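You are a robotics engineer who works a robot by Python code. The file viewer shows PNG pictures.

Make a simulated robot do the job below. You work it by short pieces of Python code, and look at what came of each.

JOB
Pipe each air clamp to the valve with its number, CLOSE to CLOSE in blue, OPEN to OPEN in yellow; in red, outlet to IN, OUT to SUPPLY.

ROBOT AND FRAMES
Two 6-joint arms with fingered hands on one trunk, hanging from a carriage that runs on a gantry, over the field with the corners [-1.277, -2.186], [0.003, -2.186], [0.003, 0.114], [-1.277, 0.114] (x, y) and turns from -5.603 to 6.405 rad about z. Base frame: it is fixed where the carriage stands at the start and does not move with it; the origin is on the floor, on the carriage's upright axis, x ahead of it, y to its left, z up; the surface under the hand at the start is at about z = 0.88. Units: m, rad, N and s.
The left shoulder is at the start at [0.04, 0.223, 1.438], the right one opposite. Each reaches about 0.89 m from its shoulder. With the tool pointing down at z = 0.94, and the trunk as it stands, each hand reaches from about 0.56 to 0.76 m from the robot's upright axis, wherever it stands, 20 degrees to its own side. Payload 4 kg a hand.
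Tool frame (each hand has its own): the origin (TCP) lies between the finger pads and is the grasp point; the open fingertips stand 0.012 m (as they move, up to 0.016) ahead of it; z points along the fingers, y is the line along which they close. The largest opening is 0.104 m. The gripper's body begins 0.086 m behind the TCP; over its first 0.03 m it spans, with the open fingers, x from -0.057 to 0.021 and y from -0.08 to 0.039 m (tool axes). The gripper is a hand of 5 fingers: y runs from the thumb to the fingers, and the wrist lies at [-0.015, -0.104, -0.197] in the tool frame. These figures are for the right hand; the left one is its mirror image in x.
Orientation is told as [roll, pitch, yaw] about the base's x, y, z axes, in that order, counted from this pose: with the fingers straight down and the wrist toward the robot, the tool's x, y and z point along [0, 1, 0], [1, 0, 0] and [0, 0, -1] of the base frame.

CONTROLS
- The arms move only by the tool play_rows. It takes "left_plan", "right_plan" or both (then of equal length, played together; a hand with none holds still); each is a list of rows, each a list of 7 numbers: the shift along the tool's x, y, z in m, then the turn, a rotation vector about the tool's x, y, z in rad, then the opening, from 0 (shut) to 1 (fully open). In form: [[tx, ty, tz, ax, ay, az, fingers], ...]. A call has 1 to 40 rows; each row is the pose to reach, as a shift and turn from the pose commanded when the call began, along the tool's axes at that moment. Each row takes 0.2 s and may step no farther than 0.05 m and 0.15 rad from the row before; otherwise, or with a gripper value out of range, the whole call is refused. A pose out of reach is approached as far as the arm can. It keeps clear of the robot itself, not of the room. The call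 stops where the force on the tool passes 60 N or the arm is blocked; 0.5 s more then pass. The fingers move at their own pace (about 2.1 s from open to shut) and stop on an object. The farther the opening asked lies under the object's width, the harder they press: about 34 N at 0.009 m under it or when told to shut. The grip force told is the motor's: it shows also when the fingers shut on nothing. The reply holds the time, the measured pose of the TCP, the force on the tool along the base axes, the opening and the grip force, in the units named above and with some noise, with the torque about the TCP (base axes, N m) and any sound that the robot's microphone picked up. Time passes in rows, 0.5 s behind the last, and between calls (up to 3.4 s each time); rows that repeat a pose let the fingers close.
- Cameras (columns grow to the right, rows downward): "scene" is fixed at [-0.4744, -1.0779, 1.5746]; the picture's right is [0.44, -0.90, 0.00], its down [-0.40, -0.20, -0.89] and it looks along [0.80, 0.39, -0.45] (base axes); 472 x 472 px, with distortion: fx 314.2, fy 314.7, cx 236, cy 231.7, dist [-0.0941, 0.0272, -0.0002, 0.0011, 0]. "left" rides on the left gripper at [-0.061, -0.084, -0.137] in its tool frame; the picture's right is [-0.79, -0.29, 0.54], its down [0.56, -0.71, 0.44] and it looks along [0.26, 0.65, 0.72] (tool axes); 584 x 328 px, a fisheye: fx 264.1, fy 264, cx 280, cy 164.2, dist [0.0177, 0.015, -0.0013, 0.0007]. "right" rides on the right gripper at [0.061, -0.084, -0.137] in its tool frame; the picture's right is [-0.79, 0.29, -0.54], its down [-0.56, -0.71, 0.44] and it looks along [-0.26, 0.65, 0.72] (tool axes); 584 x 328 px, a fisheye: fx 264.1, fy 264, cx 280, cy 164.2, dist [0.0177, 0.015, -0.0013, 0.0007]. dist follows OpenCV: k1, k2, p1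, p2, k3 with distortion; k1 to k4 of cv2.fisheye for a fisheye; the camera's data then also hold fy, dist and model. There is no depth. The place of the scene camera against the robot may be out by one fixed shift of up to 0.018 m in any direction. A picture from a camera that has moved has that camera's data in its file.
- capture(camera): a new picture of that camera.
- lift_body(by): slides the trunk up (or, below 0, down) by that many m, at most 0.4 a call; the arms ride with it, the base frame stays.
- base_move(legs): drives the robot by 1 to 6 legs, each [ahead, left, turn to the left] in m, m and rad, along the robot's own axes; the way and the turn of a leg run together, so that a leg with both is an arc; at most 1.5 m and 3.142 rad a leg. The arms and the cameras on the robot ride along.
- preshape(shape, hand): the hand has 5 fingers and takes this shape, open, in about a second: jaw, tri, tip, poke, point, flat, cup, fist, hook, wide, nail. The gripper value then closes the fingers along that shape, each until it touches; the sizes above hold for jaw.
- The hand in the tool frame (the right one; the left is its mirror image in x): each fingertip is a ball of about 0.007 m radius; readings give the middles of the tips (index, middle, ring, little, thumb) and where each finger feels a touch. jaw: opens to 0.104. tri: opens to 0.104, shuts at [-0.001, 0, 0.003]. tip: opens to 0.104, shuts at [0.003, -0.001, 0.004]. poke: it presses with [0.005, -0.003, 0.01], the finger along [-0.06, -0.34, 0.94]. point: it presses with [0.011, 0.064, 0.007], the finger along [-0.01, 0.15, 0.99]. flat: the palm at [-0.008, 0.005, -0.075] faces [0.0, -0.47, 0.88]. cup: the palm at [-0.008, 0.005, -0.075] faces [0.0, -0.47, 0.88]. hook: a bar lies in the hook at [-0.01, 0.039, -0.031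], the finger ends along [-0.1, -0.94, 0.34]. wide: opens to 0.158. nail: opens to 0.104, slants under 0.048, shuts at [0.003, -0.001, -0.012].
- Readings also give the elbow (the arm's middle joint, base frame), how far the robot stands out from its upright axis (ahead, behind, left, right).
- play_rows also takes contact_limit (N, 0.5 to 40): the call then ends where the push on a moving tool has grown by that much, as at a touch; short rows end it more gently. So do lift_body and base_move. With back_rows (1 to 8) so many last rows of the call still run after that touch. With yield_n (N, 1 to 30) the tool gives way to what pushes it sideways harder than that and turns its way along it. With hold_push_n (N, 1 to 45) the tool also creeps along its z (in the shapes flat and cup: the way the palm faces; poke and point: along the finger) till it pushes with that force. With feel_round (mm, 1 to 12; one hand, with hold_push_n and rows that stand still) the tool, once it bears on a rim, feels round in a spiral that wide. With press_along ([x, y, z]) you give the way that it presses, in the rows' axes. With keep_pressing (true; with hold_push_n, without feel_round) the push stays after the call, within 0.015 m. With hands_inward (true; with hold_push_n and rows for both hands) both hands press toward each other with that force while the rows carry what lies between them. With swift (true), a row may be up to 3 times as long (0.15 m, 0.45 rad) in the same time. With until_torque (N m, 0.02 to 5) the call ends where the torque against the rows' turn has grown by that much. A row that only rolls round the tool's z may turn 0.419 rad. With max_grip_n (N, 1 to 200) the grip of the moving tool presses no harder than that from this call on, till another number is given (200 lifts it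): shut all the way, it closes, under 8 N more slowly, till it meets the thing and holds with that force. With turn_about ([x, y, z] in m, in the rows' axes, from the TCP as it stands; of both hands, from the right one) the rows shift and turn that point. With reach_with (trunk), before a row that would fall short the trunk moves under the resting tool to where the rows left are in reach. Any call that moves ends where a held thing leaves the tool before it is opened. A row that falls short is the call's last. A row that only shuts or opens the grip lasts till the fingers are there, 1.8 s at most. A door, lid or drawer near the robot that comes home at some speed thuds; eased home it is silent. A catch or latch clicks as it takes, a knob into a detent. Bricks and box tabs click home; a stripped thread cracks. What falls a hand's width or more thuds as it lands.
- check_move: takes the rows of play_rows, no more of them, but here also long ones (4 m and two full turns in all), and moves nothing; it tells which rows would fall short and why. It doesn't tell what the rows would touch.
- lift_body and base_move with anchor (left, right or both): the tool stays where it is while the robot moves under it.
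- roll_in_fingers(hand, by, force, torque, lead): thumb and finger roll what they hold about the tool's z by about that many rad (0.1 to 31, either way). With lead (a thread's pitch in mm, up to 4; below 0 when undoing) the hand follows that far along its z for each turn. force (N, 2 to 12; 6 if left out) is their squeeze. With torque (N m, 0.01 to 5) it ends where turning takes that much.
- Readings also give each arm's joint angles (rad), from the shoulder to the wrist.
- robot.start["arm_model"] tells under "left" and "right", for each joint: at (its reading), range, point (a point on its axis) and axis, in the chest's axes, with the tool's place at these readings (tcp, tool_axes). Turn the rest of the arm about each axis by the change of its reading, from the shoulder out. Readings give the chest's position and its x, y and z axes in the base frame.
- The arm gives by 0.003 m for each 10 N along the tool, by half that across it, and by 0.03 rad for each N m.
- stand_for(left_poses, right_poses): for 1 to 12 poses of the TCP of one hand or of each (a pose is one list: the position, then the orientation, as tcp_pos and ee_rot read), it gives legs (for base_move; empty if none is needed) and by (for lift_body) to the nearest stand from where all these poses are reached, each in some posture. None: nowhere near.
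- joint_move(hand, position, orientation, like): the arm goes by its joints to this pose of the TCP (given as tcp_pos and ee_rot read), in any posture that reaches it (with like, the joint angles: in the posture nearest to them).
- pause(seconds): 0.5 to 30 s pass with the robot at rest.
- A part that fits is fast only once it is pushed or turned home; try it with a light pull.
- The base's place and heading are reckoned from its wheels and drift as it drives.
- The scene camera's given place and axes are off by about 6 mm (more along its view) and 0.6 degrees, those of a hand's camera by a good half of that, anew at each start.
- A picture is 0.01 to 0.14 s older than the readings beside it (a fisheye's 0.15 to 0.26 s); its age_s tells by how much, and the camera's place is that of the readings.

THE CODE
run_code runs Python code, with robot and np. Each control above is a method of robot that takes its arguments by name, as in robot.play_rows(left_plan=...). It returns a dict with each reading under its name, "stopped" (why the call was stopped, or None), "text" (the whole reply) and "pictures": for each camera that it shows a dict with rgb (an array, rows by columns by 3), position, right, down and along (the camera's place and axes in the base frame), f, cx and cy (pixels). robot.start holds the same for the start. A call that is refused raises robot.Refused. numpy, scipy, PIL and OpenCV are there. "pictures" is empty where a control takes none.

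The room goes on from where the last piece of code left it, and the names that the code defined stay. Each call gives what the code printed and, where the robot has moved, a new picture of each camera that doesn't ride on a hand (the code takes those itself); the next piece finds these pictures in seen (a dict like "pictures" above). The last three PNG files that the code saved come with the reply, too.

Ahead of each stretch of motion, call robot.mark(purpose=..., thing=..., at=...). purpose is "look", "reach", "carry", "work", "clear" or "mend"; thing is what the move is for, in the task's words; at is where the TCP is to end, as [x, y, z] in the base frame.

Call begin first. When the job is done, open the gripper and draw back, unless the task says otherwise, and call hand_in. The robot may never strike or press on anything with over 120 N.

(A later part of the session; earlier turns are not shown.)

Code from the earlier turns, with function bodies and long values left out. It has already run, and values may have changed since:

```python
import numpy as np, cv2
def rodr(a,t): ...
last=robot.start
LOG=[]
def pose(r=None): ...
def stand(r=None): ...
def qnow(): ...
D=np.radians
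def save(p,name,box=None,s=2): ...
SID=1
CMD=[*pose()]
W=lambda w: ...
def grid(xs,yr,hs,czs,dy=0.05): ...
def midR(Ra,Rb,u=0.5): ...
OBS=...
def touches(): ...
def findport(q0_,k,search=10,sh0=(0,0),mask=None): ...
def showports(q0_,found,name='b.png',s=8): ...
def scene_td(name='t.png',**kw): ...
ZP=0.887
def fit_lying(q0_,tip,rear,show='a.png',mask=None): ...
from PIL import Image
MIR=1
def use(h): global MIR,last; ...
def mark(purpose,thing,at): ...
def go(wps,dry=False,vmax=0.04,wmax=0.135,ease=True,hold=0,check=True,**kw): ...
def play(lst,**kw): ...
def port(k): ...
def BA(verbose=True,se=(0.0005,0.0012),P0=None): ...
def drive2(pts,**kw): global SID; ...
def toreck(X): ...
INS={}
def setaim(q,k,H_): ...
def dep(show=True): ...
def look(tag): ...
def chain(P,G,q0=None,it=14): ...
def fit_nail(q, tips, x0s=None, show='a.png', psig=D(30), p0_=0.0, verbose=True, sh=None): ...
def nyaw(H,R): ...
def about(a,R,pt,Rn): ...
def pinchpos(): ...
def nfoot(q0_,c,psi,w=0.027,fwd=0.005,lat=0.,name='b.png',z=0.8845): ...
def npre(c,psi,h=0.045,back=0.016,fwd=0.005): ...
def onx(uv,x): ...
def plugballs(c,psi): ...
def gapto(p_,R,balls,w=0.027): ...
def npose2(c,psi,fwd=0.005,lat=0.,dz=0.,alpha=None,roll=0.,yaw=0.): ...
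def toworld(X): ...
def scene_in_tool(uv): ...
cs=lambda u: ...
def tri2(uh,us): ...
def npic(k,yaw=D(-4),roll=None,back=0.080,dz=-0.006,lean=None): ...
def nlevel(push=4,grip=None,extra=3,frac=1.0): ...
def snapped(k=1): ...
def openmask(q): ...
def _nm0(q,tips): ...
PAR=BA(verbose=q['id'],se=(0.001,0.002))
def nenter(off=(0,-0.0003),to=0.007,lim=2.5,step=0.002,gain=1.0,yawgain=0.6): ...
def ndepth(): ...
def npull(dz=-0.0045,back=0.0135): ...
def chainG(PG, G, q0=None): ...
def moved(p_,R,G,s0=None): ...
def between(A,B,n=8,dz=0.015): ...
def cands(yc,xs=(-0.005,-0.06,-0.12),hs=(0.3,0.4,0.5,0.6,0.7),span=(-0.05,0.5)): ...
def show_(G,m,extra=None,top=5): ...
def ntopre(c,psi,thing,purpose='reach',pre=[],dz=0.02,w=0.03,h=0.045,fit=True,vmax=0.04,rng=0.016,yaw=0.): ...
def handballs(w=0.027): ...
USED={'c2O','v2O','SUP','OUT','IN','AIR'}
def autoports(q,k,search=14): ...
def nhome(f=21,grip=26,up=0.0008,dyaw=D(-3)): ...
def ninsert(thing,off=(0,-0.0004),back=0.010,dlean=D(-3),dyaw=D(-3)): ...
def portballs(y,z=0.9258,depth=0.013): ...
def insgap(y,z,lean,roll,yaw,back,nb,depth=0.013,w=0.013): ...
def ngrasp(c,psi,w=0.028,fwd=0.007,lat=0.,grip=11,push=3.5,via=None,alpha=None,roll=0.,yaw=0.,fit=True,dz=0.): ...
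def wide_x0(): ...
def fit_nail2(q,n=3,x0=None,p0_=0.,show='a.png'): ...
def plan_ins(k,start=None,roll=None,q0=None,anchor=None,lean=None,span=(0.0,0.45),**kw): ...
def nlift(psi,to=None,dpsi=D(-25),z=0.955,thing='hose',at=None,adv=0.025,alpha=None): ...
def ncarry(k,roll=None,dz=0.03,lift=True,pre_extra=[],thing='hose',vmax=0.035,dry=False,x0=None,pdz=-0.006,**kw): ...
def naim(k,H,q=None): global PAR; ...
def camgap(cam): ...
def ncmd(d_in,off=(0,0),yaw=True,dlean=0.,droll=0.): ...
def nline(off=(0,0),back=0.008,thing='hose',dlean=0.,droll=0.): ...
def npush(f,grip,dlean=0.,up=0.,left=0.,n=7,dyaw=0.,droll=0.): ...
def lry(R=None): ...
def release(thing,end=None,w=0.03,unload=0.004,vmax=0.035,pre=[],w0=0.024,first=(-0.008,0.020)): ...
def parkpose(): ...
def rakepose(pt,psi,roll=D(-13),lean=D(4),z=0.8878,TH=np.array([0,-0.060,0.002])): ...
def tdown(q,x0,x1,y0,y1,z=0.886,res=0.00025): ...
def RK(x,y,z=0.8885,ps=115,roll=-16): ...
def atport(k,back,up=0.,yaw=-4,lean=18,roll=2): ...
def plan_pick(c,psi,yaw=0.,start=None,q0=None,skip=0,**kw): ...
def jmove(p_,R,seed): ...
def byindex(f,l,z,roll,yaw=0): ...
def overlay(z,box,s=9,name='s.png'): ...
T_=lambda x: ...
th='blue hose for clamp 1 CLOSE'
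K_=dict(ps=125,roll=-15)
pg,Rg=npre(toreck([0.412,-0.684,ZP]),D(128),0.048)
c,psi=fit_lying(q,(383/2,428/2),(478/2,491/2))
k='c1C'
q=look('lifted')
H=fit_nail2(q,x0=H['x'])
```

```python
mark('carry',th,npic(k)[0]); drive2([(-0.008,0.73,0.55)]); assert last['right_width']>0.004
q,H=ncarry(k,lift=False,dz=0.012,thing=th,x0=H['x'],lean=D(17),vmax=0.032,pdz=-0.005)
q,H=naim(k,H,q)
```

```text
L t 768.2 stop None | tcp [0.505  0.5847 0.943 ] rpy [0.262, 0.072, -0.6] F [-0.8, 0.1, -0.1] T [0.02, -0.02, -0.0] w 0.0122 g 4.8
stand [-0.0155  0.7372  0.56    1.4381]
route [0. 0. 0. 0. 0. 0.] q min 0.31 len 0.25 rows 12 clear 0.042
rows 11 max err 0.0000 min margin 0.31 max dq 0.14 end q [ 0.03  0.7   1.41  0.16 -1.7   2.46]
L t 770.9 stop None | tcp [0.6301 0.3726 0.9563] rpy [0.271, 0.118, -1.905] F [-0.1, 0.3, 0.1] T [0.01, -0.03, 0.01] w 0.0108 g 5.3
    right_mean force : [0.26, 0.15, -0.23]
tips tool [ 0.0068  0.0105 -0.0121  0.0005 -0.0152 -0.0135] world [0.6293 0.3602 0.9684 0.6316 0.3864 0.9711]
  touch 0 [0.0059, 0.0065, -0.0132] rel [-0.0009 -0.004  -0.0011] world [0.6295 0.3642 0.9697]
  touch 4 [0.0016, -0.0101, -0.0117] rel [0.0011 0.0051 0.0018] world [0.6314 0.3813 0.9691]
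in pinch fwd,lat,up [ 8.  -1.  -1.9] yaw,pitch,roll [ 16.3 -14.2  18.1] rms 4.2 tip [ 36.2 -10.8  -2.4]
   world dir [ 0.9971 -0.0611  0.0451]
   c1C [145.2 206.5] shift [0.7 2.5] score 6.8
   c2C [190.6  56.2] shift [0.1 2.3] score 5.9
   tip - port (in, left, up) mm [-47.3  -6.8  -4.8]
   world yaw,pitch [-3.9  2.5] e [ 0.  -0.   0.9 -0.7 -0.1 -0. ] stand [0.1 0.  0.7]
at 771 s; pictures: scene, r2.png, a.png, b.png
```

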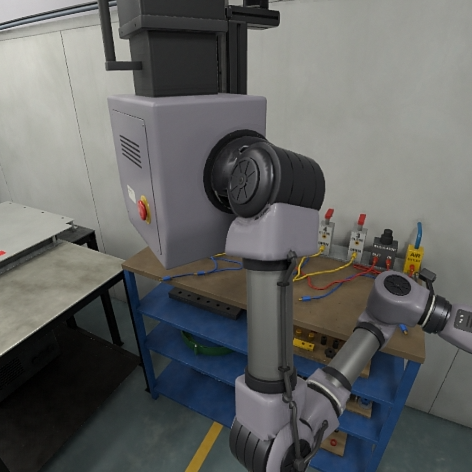

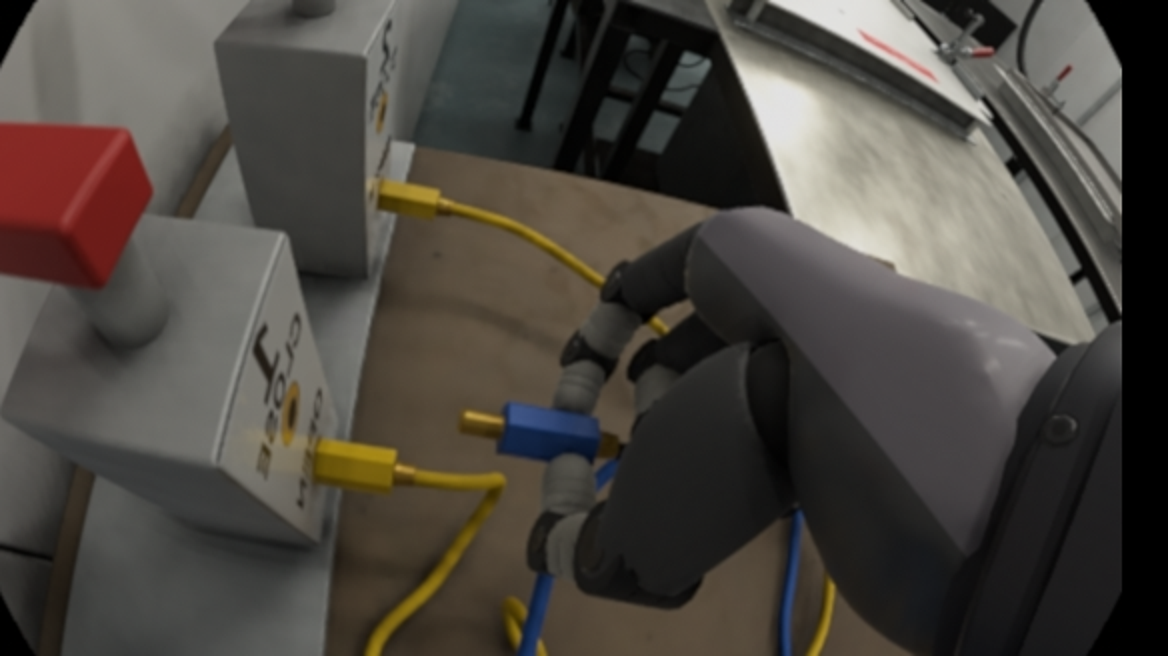

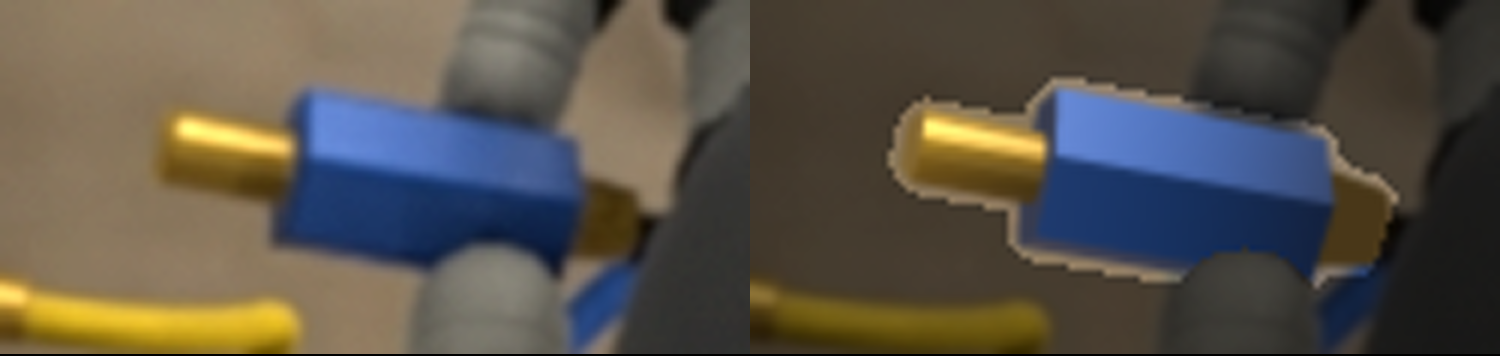

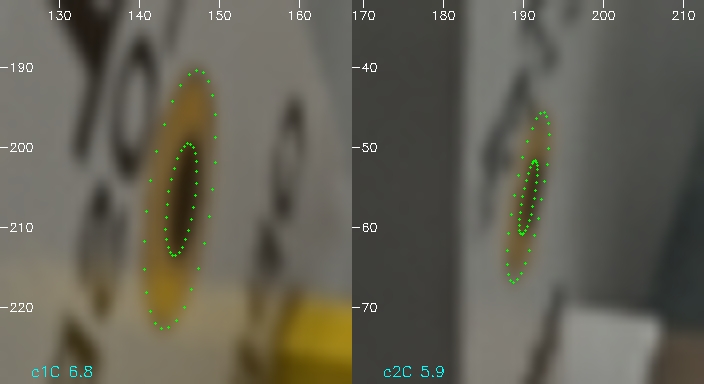

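```python
def nline2(k,H,thing,dlean=D(10),droll=0.,back=0.008,off=(-0.0002,-0.0006),grip=15):
    pc,Rc=ncmd(-back,off,dlean=dlean,droll=droll); nn=INS['n']; mark('work',thing,pc+nn*(back+0.012))
    go([(pc-nn*0.010,Rc,0.0),(pc,Rc,0.0)],vmax=0.02,hold=2,check=False,max_grip_n=grip); touches(); print(lry())
    q=look(k); save(q,'r2.png'); x0=H['x']; tp=np.mean([np.array(L['right_fingertips']) for L in LOG[-2:]],0)
    H=fit_nail(q,tp,x0s=[x0,x0+[0,0,0,0,0.08,0],x0-[0,0,0,0,0.08,0],x0+[0,0,0,0,0.2,0],x0-[0,0,0,0,0.2,0]],p0_=x0[4]); q,H=naim(k,H,q)
    ct=np.mean([np.mean([L['right_touch'][0],L['right_touch'][4]],0) for L in LOG[-2:] if L.get('right_touch') and L['right_touch'][0] and L['right_touch'][4]],0); v=ct-H['c']; lf=np.cross([0,0,-1.],H['d']); lf/=np.linalg.norm(lf); print('   contact mid - axis, left %.2f mm'%(v@lf*1000))
    return q,H
q,H=nline2(k,H,th)
```

```text
L t 772.9 stop None | tcp [0.6738 0.3779 0.9554] rpy [0.442, 0.169, -1.821] F [-0.3, -0.3, 0.2] T [-0.0, -0.01, 0.03] w 0.0102 g 6.9
    right_mean force : [0.13, 0.3, -0.38]
tips tool [ 0.0068  0.0105 -0.0121  0.0006 -0.0153 -0.0142] world [0.6716 0.3654 0.9673 0.6716 0.3917 0.9709]
  touch 0 [0.0065, 0.006, -0.0127] rel [-0.0003 -0.0045 -0.0006] world [0.6722 0.3697 0.9684]
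  touch 4 [0.0011, -0.0084, -0.0119] rel [0.0005 0.0069 0.0023] world [0.6714 0.3851 0.9679]
[ 0.1 26.9  2.6]
in pinch fwd,lat,up [ 7.9 -1.  -1.6] yaw,pitch,roll [ 19.1 -24.6  18.7] sd [0.2 0.4] rms 5.3 tip [ 33.5 -11.6   3.1]
   c1C [226.5 222.6] shift [ 8.6 15.5] score 4.2
   tip - port (in, left, up) mm [ 0.1 -6.  -4.9]
   world yaw,pitch [2.4 2.4] e [ 2.8 -4.   0.8 -1.2 -1.   0.2] stand [3.4 3.  2.2]
Traceback (most recent call last):
  File "code377", line 8, in <module>
    q,H=nline2(k,H,th)
        ~~~~~~^^^^^^^^
  File "code377", line 5, in nline2
    H=fit_nail(q,tp,x0s=[x0,x0+[0,0,0,0,0.08,0],x0-[0,0,0,0,0.08,0],x0+[0,0,0,0,0.2,0],x0-[0,0,0,0,0.2,0]],p0_=x0[4]); q,H=naim(k,H,q)
                                                                                                                           ~~~~^^^^^^^
  File "code306", line 13, in naim
    print('   world yaw,pitch',np.round(np.degrees(nyaw(H,pose()[1])),1),'e',np.round(PAR['e%d'%q['id']]*1000,1),'stand',np.round(PAR['s%d'%SID]*1000,1)); assert F[k][2]>5.5 and abs(o[1])<14 and abs(o[2])<16
                                                                                                                                                                  ^^^^^^^^^^^^^^^^^^^^^^^^^^^^^^^^^^^^^^^^^^^^^
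AssertionError
at 773 s; pictures: scene, r2.png, a.png, b.png
```

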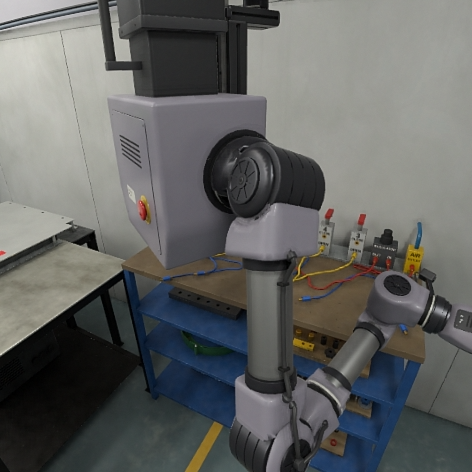

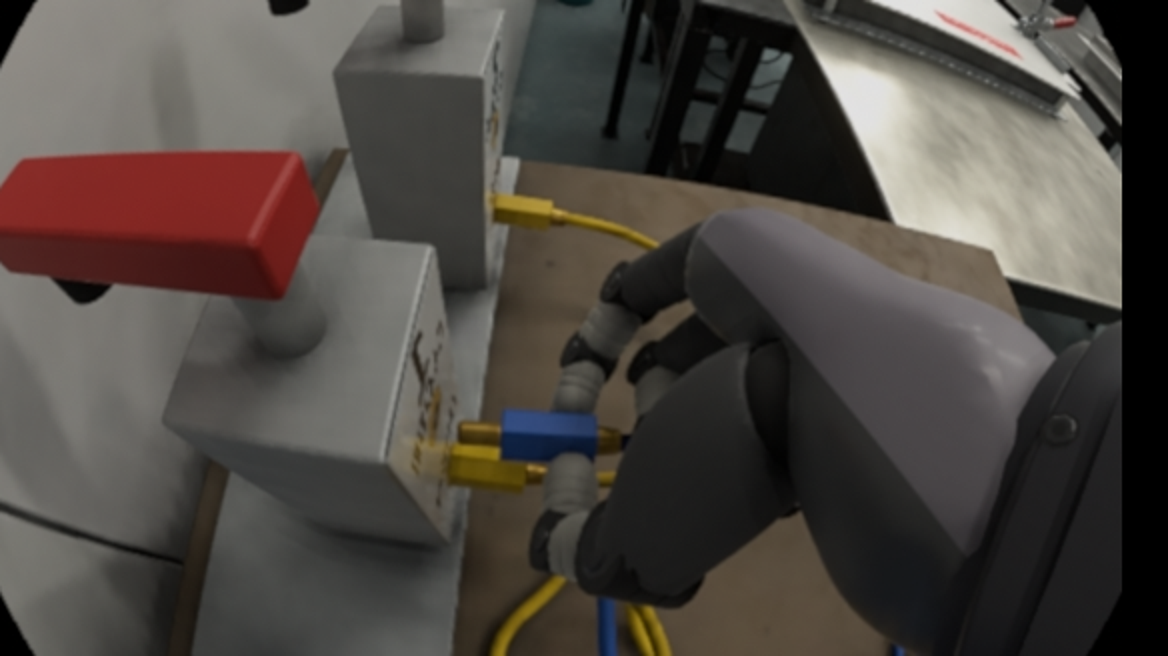

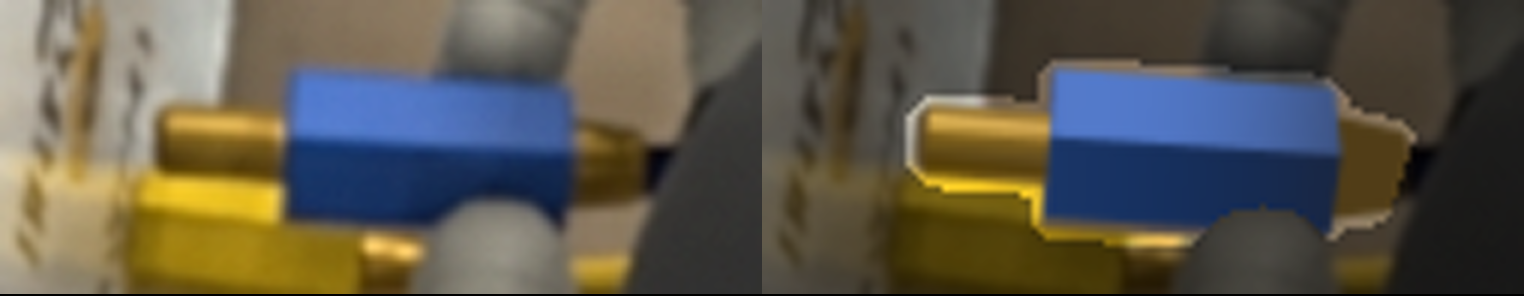

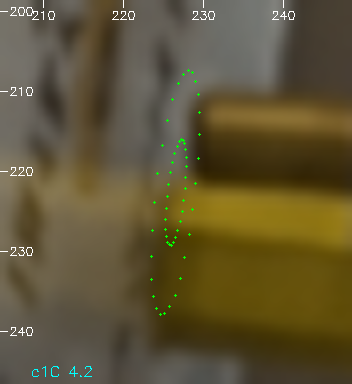

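```python
qb=OBS[-1][0]; print(qb['id'],qb['tag'],[(o[1],o[2]) for o in OBS if o[0] is qb], last['time'], MIR, k)
OBS[:]=[o for o in OBS if o[0] is not qb]; PAR.pop('e%d'%qb['id'],None); PAR=BA(verbose=False,se=(0.001,0.002)); print(np.round(PAR['s%d'%SID]*1000,1))
q=qb; f=findport(q,'c1C',3); print(f); showports(q,{'c1C':f},'b.png')
tp=np.mean([np.array(L['right_fingertips']) for L in LOG[-2:]],0)
H=fit_nail(q,tp,x0s=[np.array([0.0079,-0.001,-0.0016,D(19),D(-24.6),D(18.7)])],p0_=D(-22)); save(q,'s.png',(195,180,315,250),10)
```

```text
205 c1C [('c1C', array([226.539 , 222.5583]))] 772.9 -1 c1C
[0.1 0.  0.7]
(array([217.1678, 207.8438]), array([-0.7525,  0.7448]), np.float64(4.390410645600902))
in pinch fwd,lat,up [ 7.9 -1.  -1.6] yaw,pitch,roll [ 18.9 -24.9  18.7] sd [0.2 0.3] rms 5.3 tip [ 33.5 -11.6   3.2]
at 773 s; pictures: b.png, a.png, s.png
```

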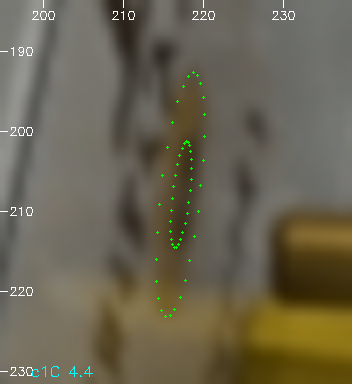

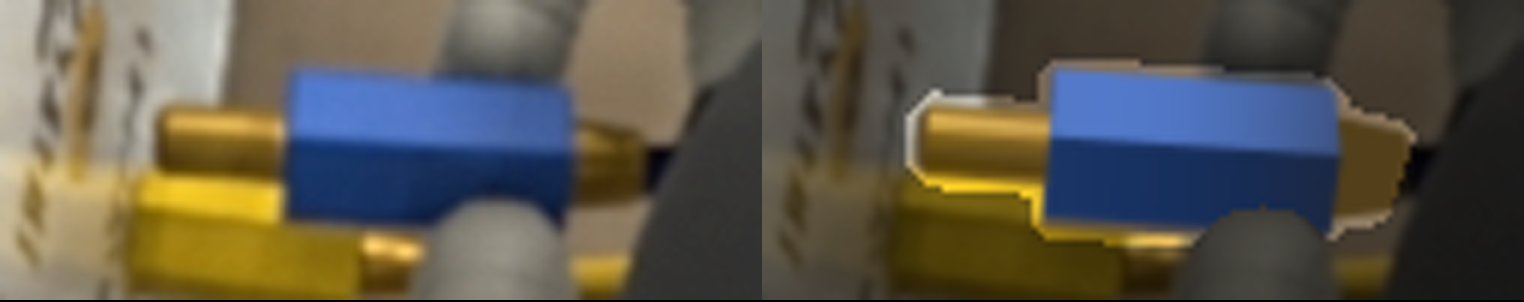

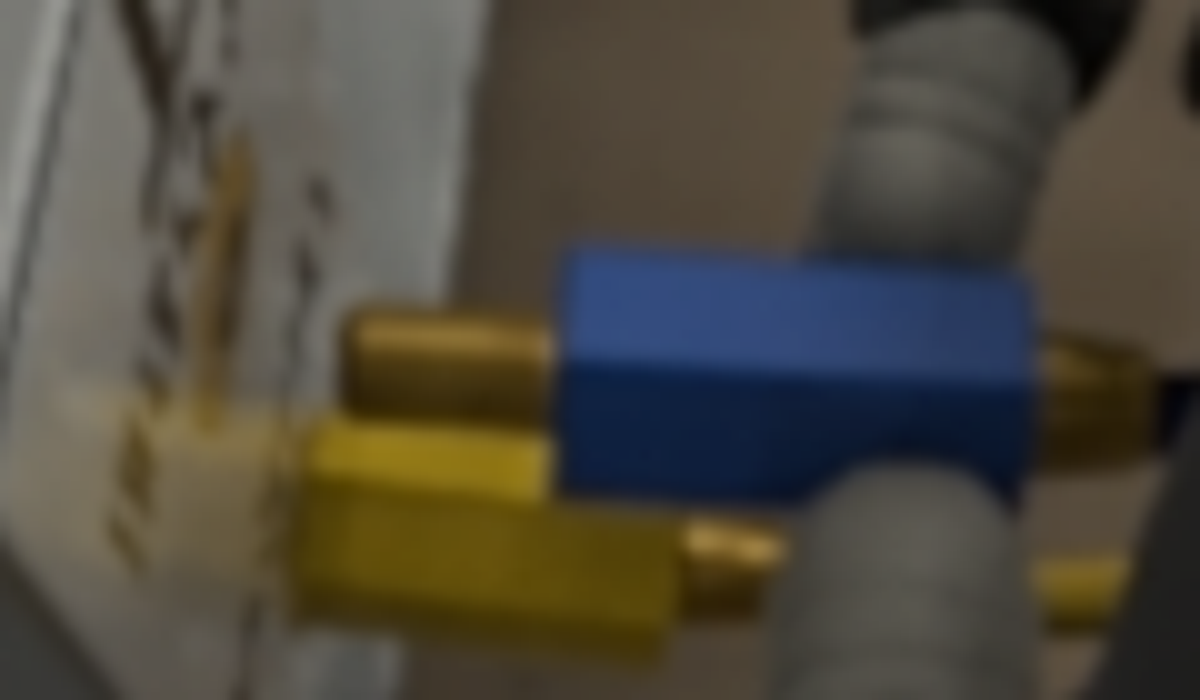

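```python
OBS.append((q,'c1C',f[0],0.4)); PAR=BA(verbose=False,se=(0.001,0.002)); o=setaim(q,k,H)
print(np.degrees(nyaw(H,pose()[1])), np.round(PAR['e%d'%q['id']]*1000,1), INS['X'])
def ctbias(H,n=2):
    ct=np.mean([np.mean([L['right_touch'][0],L['right_touch'][4]],0) for L in LOG[-n:] if L.get('right_touch') and L['right_touch'][0] and L['right_touch'][4]],0); v=ct-H['c']; lf=np.cross([0,0,-1.],H['d']); lf/=np.linalg.norm(lf); v=v-(v@H['d'])*H['d']; print('   contact mid - axis: left %.2f, tool z %.2f mm'%(v@lf*1000,v[2]*1000)); return v@lf
ctbias(H,3); print(pose()[1]@INS['ray'] if False else INS['ray'])
a,R=pose(); print('tip by TCP',a+R@H['tip'], port(k)[0])
```

```text
tip - port (in, left, up) mm [-6.5  1.7 -6.6]
[2.3138 2.0535] [-0.2 -0.2  0.1 -0.1  0.1 -0.1] [0.7085 0.3833 0.9756]
   contact mid - axis: left 0.02, tool z -1.16 mm
[ 0.12   -0.3153 -0.9414]
tip by TCP [0.7068 0.3793 0.9686] [0.7131 0.3773 0.9752]
at 773 s; pictures: none, as the robot has not moved
```

```python
def nfix(to=-0.004,off=(-0.0001,-0.0003),gain=1.0,grip=None):
    o=dep(False)/1000; nn=INS['n']; Hh=INS['H']; y,_=nyaw(Hh,CMD[1]); a,R=CMD[0].copy(),CMD[1].copy(); Rn=rodr(INS['z'],-y*0.7)@R; p1,_=about(a,R,Hh['tip'],Rn)
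    p1=p1+gain*((off[0]-o[1])*INS['l']+(off[1]-o[2])*INS['z'])+nn*(to-o[0]); kw=dict(max_grip_n=grip) if grip else {}
    play([((a+p1)/2,midR(R,Rn,0.5),0.0),(p1,Rn,0.0),(p1,Rn,0.0),(p1,Rn,0.0)],**kw)
    q=look('near'); x0=Hh['x']; tp=np.mean([np.array(L['right_fingertips']) for L in LOG[-2:]],0)
    H=fit_nail(q,tp,x0s=[x0,x0+[0,0,0,0,0.07,0],x0-[0,0,0,0,0.07,0]],p0_=x0[4]); INS['H']=H; print('   world yaw,pitch',np.round(np.degrees(nyaw(H,pose()[1])),1)); dep(); ctbias(H,3); save(q,'s.png',(195,180,315,250),10); return q,H
q,H=nfix(to=-0.0045)
```

```text
L t 773.8 stop None | tcp [0.6755 0.3744 0.9621] rpy [0.44, 0.172, -1.849] F [-0.4, 0.5, 0.7] T [0.03, 0.01, -0.04] w 0.0102 g 6.6
    right_mean force : [-0.23, 0.09, 0.05]
in pinch fwd,lat,up [ 7.9 -1.2 -1.9] yaw,pitch,roll [ 19.9 -26.   17.7] sd [0.2 0.3] rms 5.5 tip [ 33.  -11.7   3.9]
   world yaw,pitch [1.7 0.8]
   tip - port (in, left, up) mm [-4.6 -0.1 -1.2]
   contact mid - axis: left 0.36, tool z -0.81 mm
at 774 s; pictures: scene, a.png, s.png
```

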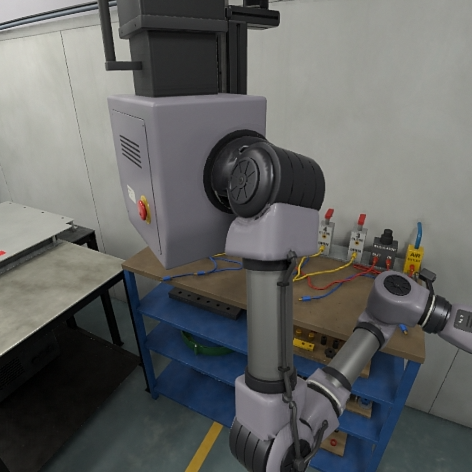

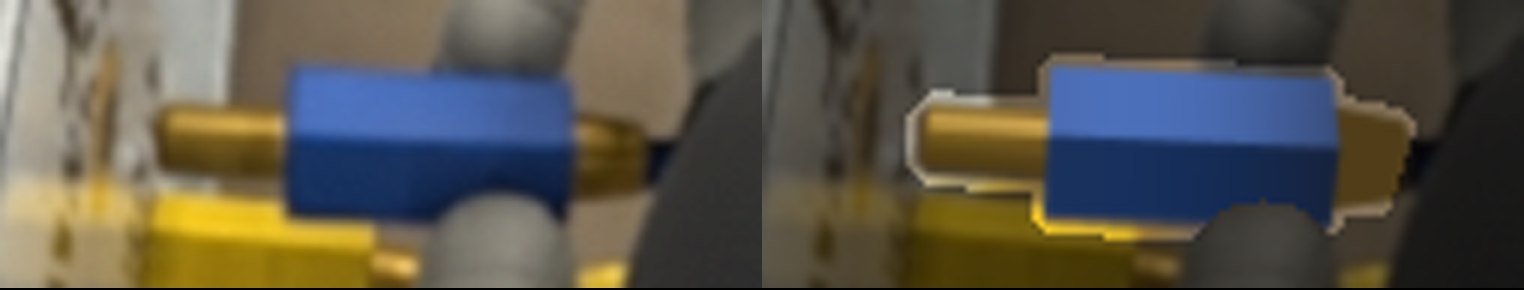

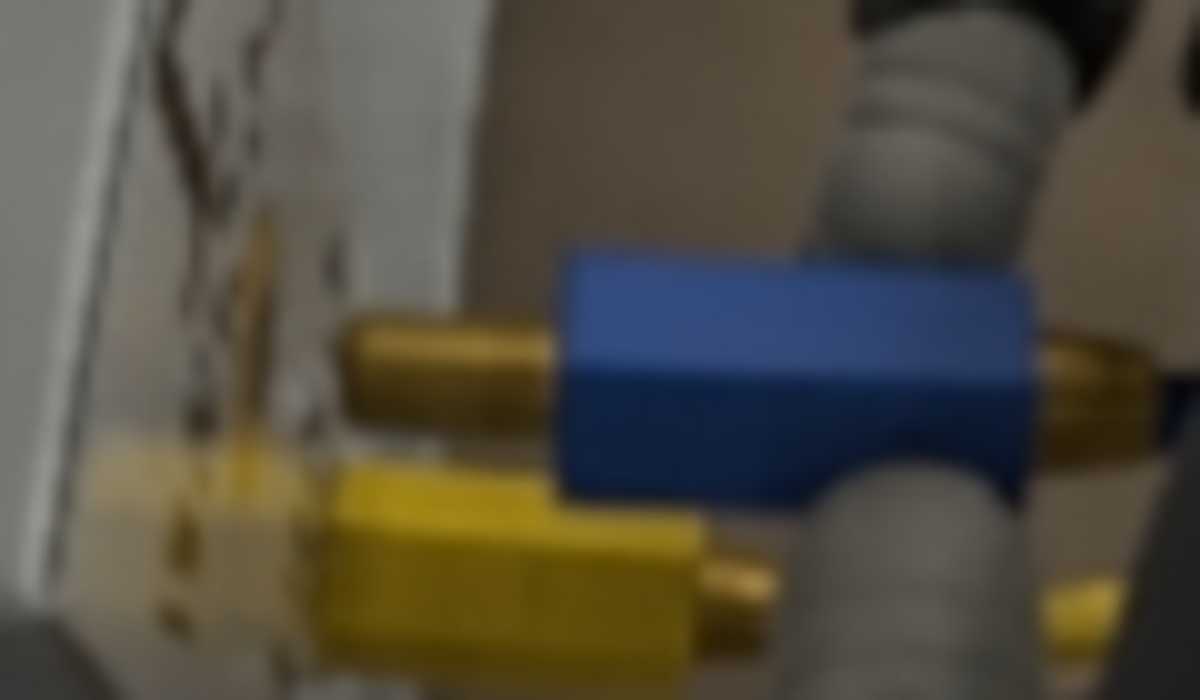

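```python
nn=INS['n']; a,R=CMD[0].copy(),CMD[1].copy(); p1=a+0.0007*INS['z']-0.0002*INS['l']
play([(p1+nn*0.0016*i,R,0.0) for i in range(1,8)],contact_limit=2.5); o=dep(); pinchpos(); touches(); q=look('in'); save(q,'s.png',(195,180,315,250),10)
```

```text
L t 776.0 stop stopped in row 7 (left hand): the force on the tool changed by as much as was asked; the commanded pose now lies on the row's line, as far along as the tool got | tcp [0.6845 0.3757 0.9628] rpy [0.442, 0.171, -1.849] F [-0.8, -0.7, 0.3] T [0.01, -0.01, -0.04] w 0.0085 g 9.9
    stopped in row 7 (left hand) : the force on the tool changed by as much as was asked; the commanded pose now lies on the row's line, as far along as the tool got
   tip - port (in, left, up) mm [ 4.3  0.2 -0.4]
   pinch - port: by TCP [-25.9  -6.1   0.8] by joints [-30.5   0.8   0.8] tips x [7.3 0.1]
tips tool [ 0.0073  0.0084 -0.0119  0.0001 -0.0146 -0.0139] world [0.683  0.3651 0.975  0.6822 0.3891 0.9777]
  touch 0 [0.006, 0.0063, -0.0129] rel [-0.0013 -0.0021 -0.001 ] world [0.682  0.3674 0.9757]
  touch 4 [0.0011, -0.0095, -0.0117] rel [0.001  0.0051 0.0022] world [0.6827 0.384  0.9753]
at 776 s; pictures: scene, s.png
```

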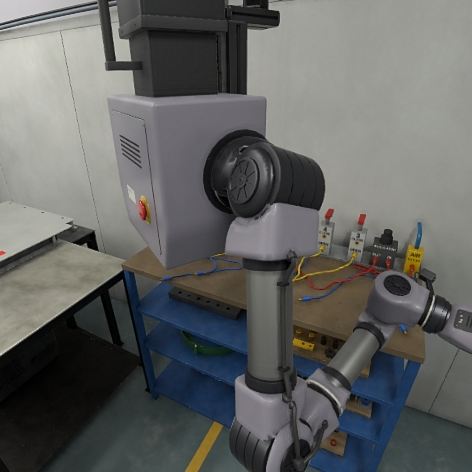

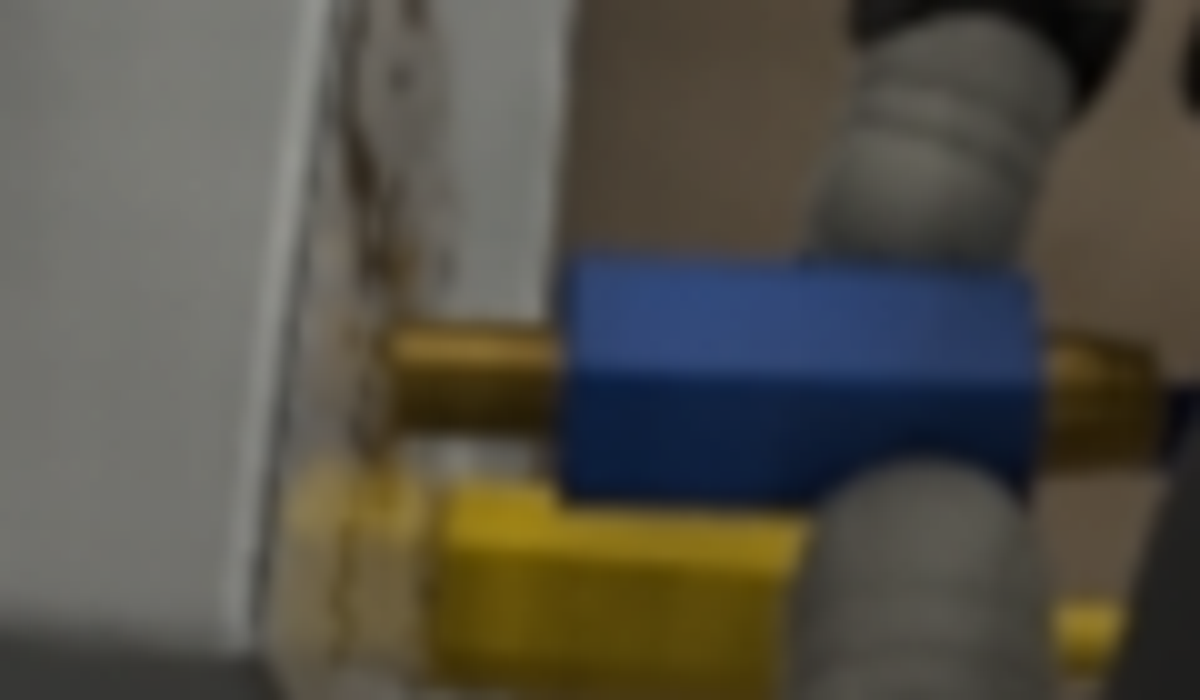

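```python
npush(11,16,dlean=D(-2),dyaw=D(-5),up=0.0006,n=6); d=ndepth()
if d>5.5:
    npush(21,26,dlean=D(-3),dyaw=D(-6),up=0.0008,left=0.0005,n=9); ndepth(); touches(); print(lry(),snapped())
```

```text
L t 777.5 stop None | tcp [0.6884 0.3766 0.9613] rpy [0.405, 0.162, -1.94] F [-5.9, -0.0, 0.2] T [0.06, -0.05, -0.02] w 0.0084 g 16.2
    right_mean force : [-4.67, 0.3, 0.05]
   pinch - port: by TCP [-23.   -5.7  -1. ] by joints [-25.7   0.5   0.9] tips x [ 7. -2.]
   depth ~8.2 mm at 5.9 N
L t 779.4 stop None | tcp [0.6967 0.3749 0.9607] rpy [0.356, 0.136, -2.059] F [-18.3, -0.9, 2.2] T [0.06, -0.23, -0.09] w 0.0076 g 25.4
    right_mean force : [-15.84, -1.2, 1.64]
   pinch - port: by TCP [-16.7  -7.8  -1.6] by joints [-18.9  -0.2   1.4] tips x [ 7.  -6.1]
   depth ~12.5 mm at 18.3 N
tips tool [ 0.007   0.0092 -0.012  -0.0061 -0.0092 -0.0163] world [0.6937 0.3641 0.973  0.6901 0.3867 0.975 ]
  touch 0 [0.0047, 0.006, -0.0131] rel [-0.0023 -0.0032 -0.0011] world [0.6929 0.3681 0.9737]
  touch 4 [-0.0044, -0.0049, -0.0148] rel [0.0017 0.0043 0.0015] world [0.69   0.3821 0.9736]
[-13.   21.7   2. ] False
at 779 s; pictures: scene
```

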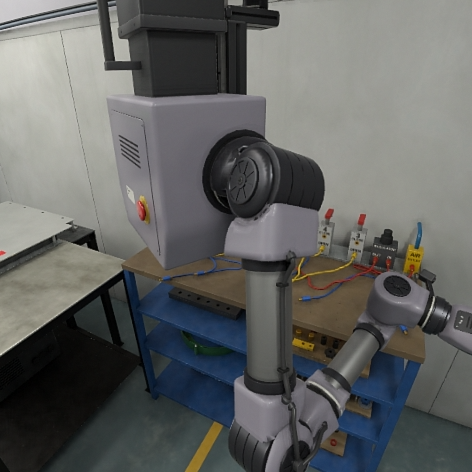

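```python
npush(22,27,dlean=D(-1),dyaw=D(-5),up=0.0015,left=-0.0003,n=7); ndepth(); touches(); print(lry(),snapped())
if snapped():
    npull(dz=-0.0045,back=0.015); print(np.array(last['right_ft_force'])@INS['n']); ndepth()
qc=scene_td('t.png',x0=0.22,x1=0.8,y0=-0.25,y1=-1.0,res=0.0007)
```

```text
L t 781.0 stop None | tcp [0.7008 0.3747 0.9617] rpy [0.337, 0.129, -2.151] F [-19.6, -0.1, 0.8] T [0.02, -0.24, -0.06] w 0.0073 g 26.8
    right_mean force : [-16.72, 0.68, 0.19]
    heard : snap
   pinch - port: by TCP [-12.9  -7.6  -0.9] by joints [-14.8   0.4   1.2] tips x [ 7.  -7.4]
   depth ~16.4 mm at 19.6 N
tips tool [ 0.007   0.0092 -0.012  -0.0074 -0.0085 -0.0159] world [0.697  0.3642 0.974  0.6943 0.3871 0.9752]
  touch 0 [0.0053, 0.0063, -0.0127] rel [-0.0017 -0.0029 -0.0007] world [0.6971 0.3676 0.9745]
  touch 4 [-0.0053, -0.005, -0.0144] rel [0.0021 0.0035 0.0015] world [0.6945 0.3829 0.9741]
[-18.2  20.5   1.9] True
L t 782.1 stop None | tcp [0.6967 0.3752 0.9623] rpy [0.343, 0.136, -2.14] F [7.4, -1.2, 1.0] T [0.02, 0.08, -0.07] w 0.0056 g 27.1
    right_mean force : [6.07, -0.64, 1.23]
   pinch - port: by TCP [-14.6  -6.6   0.1] by joints [-20.6   1.4  -0.2] tips x [ 7.1 -4. ]
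7.3929415281920585
   depth ~15.9 mm at -7.4 N
at 782 s; pictures: scene, t.png
```

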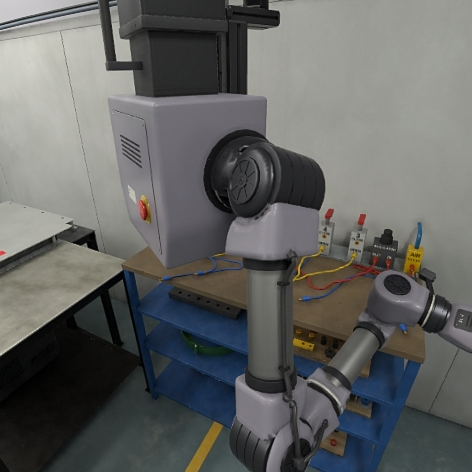

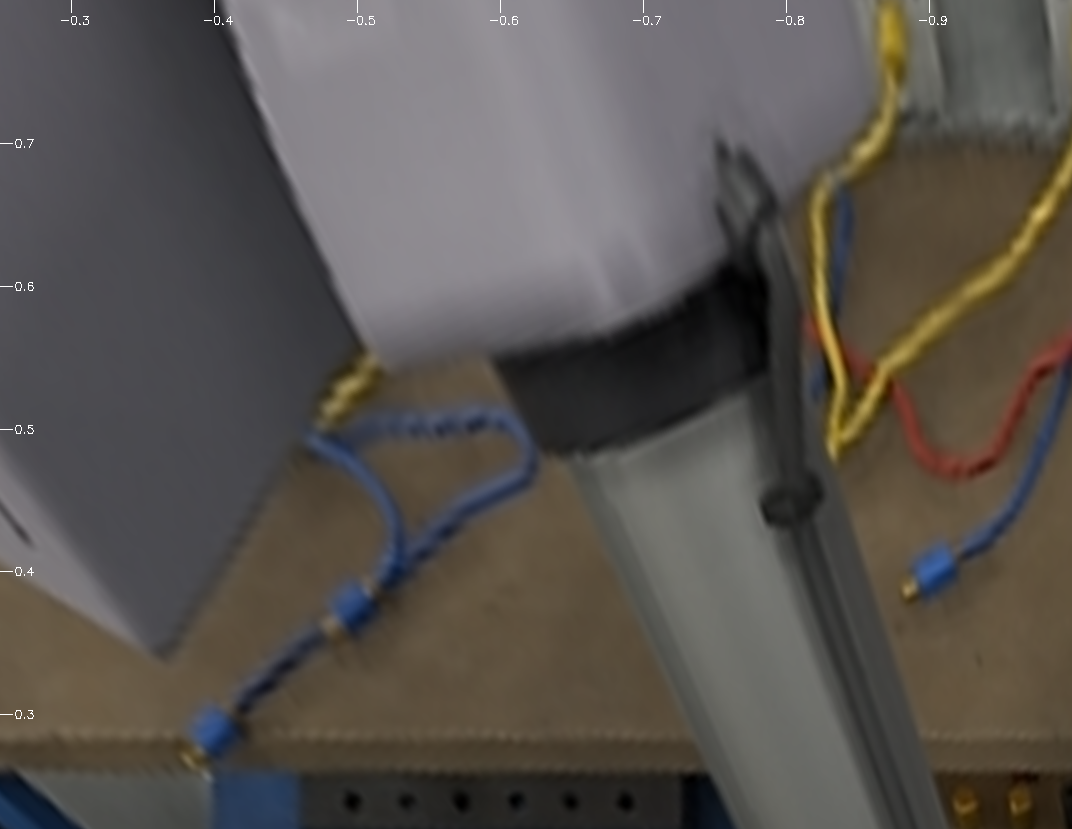

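```python
USED.add('c1C'); pp,Rp=parkpose(); print(pp); a,R=CMD[0].copy(),CMD[1].copy()
q=release('blue hose, clamp 1 CLOSE',(pp,Rp,W(0.03)),unload=0.004,pre=[(a+[-0.06,0.02,0.055],midR(R,Rp,0.15),W(0.03))],vmax=0.04)
use('right'); print(stand(),pose()[0],qnow())
c=toreck([0.375,-0.495,ZP]); G=grid((-0.008,-0.06,-0.12,-0.18),(-0.5,-0.05),(0.2,0.3,0.4,0.5,0.6),(1.438,),0.035)
m,Q=chain([npre(c,D(140)),npose2(c,D(140),0.007,alpha=D(15)),npre(c+[0.05,0,0.02],D(110))],G,q0=np.array([-0.45,0.6,1.9,0.4,-0.9,0.5])); m=m.min(0); o=np.argsort(-m)
print([(G[i][:3].round(2).tolist(),round(float(m[i]),2)) for i in o[:10]]); print([(G[i][:3].round(2).tolist(),round(float(m[i]),2)) for i in o if G[i][0]>-0.07][:10])
```

```text
[0.5467 0.5168 1.1721]
rows 16 max err 0.0000 min margin 0.03 max dq 0.24 end q [-0.37  0.34  2.18 -1.09 -1.38  1.82]
L t 786.2 stop None | tcp [0.5548 0.5169 1.1732] rpy [0.651, -0.695, -1.094] F [-0.4, -0.0, -0.2] T [0.04, 0.0, 0.01] w 0.0298 g 0.1
[-0.0153 -0.7369 -0.56    1.4379] [ 0.0452 -1.3444  1.1756] [-0.351  0.367  2.169 -1.068 -1.388  1.822]
[([-0.12, -0.32, 0.3], 0.68), ([-0.18, -0.46, 0.6], 0.67), ([-0.18, -0.43, 0.5], 0.66), ([-0.12, -0.25, 0.2], 0.65), ([-0.12, -0.29, 0.2], 0.64), ([-0.12, -0.29, 0.3], 0.64), ([-0.18, -0.36, 0.4], 0.64), ([-0.18, -0.39, 0.5], 0.64), ([-0.12, -0.36, 0.4], 0.63), ([-0.12, -0.22, 0.2], 0.63)]
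[([-0.06, -0.25, 0.2], 0.61), ([-0.06, -0.29, 0.2], 0.59), ([-0.06, -0.22, 0.2], 0.58), ([-0.06, -0.29, 0.3], 0.54), ([-0.06, -0.25, 0.3], 0.54), ([-0.06, -0.18, 0.2], 0.53), ([-0.06, -0.32, 0.2], 0.53), ([-0.06, -0.36, 0.3], 0.53), ([-0.06, -0.32, 0.3], 0.53), ([-0.01, -0.22, 0.2], 0.51)]
at 786 s; pictures: scene, r2.png
```

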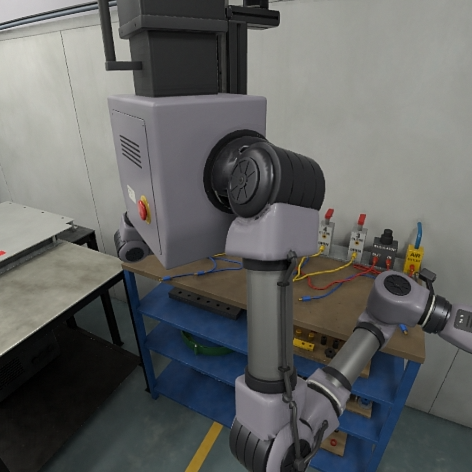

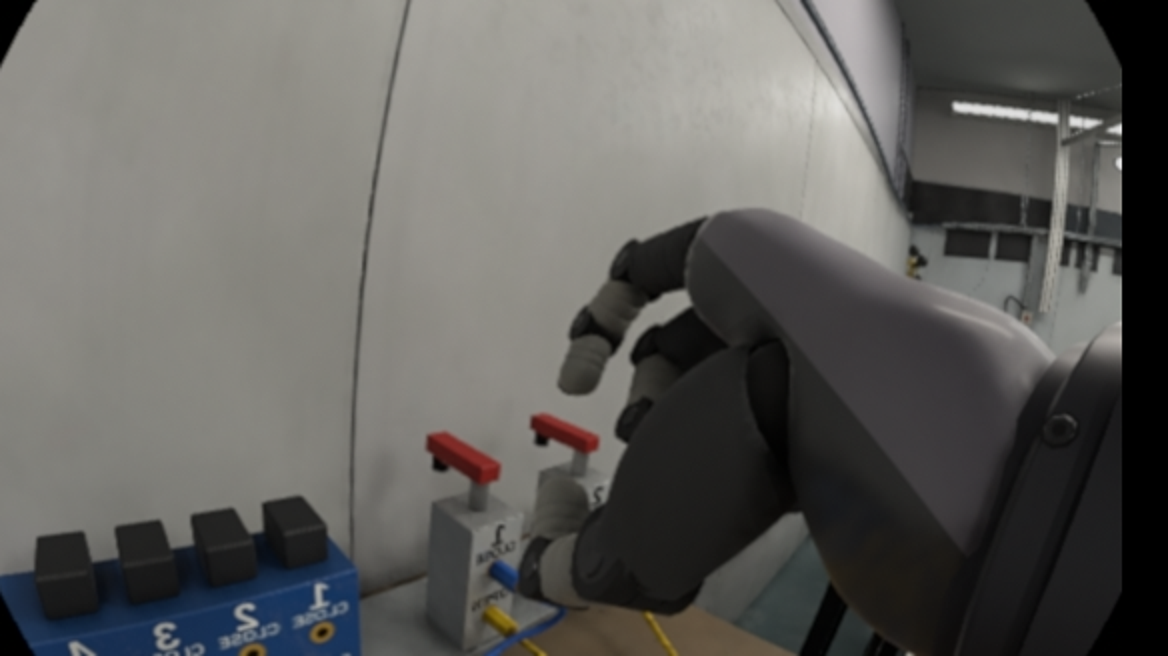

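```python
th='blue hose for valve 1 CLOSE'
mark('reach',th,c); drive2([(-0.05,-0.52,-0.08),(-0.06,-0.30,0.4)])
qc=scene_td('t.png',x0=0.22,x1=0.8,y0=-0.2,y1=-0.95,res=0.0007)
q=ntopre(toreck([0.375,-0.495,ZP]),D(140),th,dz=0.0,fit=False,h=0.05); Image.fromarray(tdown(q,0.26,0.58,-0.30,-0.62,res=0.0003)).save('s.png')
```

```text
R t 789.6 stop None | tcp [ 0.4742 -0.5999  1.1756] rpy [0.65, -0.689, -1.252] F [-0.8, -0.8, -0.2] T [0.01, -0.03, -0.01] w 0.0306 g 0.1
stand [-0.0546 -0.2923  0.406   1.4382]
route [-0.01  0.02 -0.1   0.01  0.04 -0.02] q min 0.22 len 0.29 rows 16 clear 0.246
rows 16 max err 0.0000 min margin 0.31 max dq 0.23 end q [-0.55  0.76  2.04  0.72 -0.77  0.15]
R t 793.3 stop None | tcp [ 0.3953 -0.5084  0.9278] rpy [0.169, 0.044, 0.6] F [-1.2, -0.7, 0.5] T [-0.02, 0.02, 0.01] w 0.0306 g 0.0
    right_mean force : [-0.5, 0.63, -0.36]
at 793 s; pictures: scene, t.png, r2.png, s.png
```

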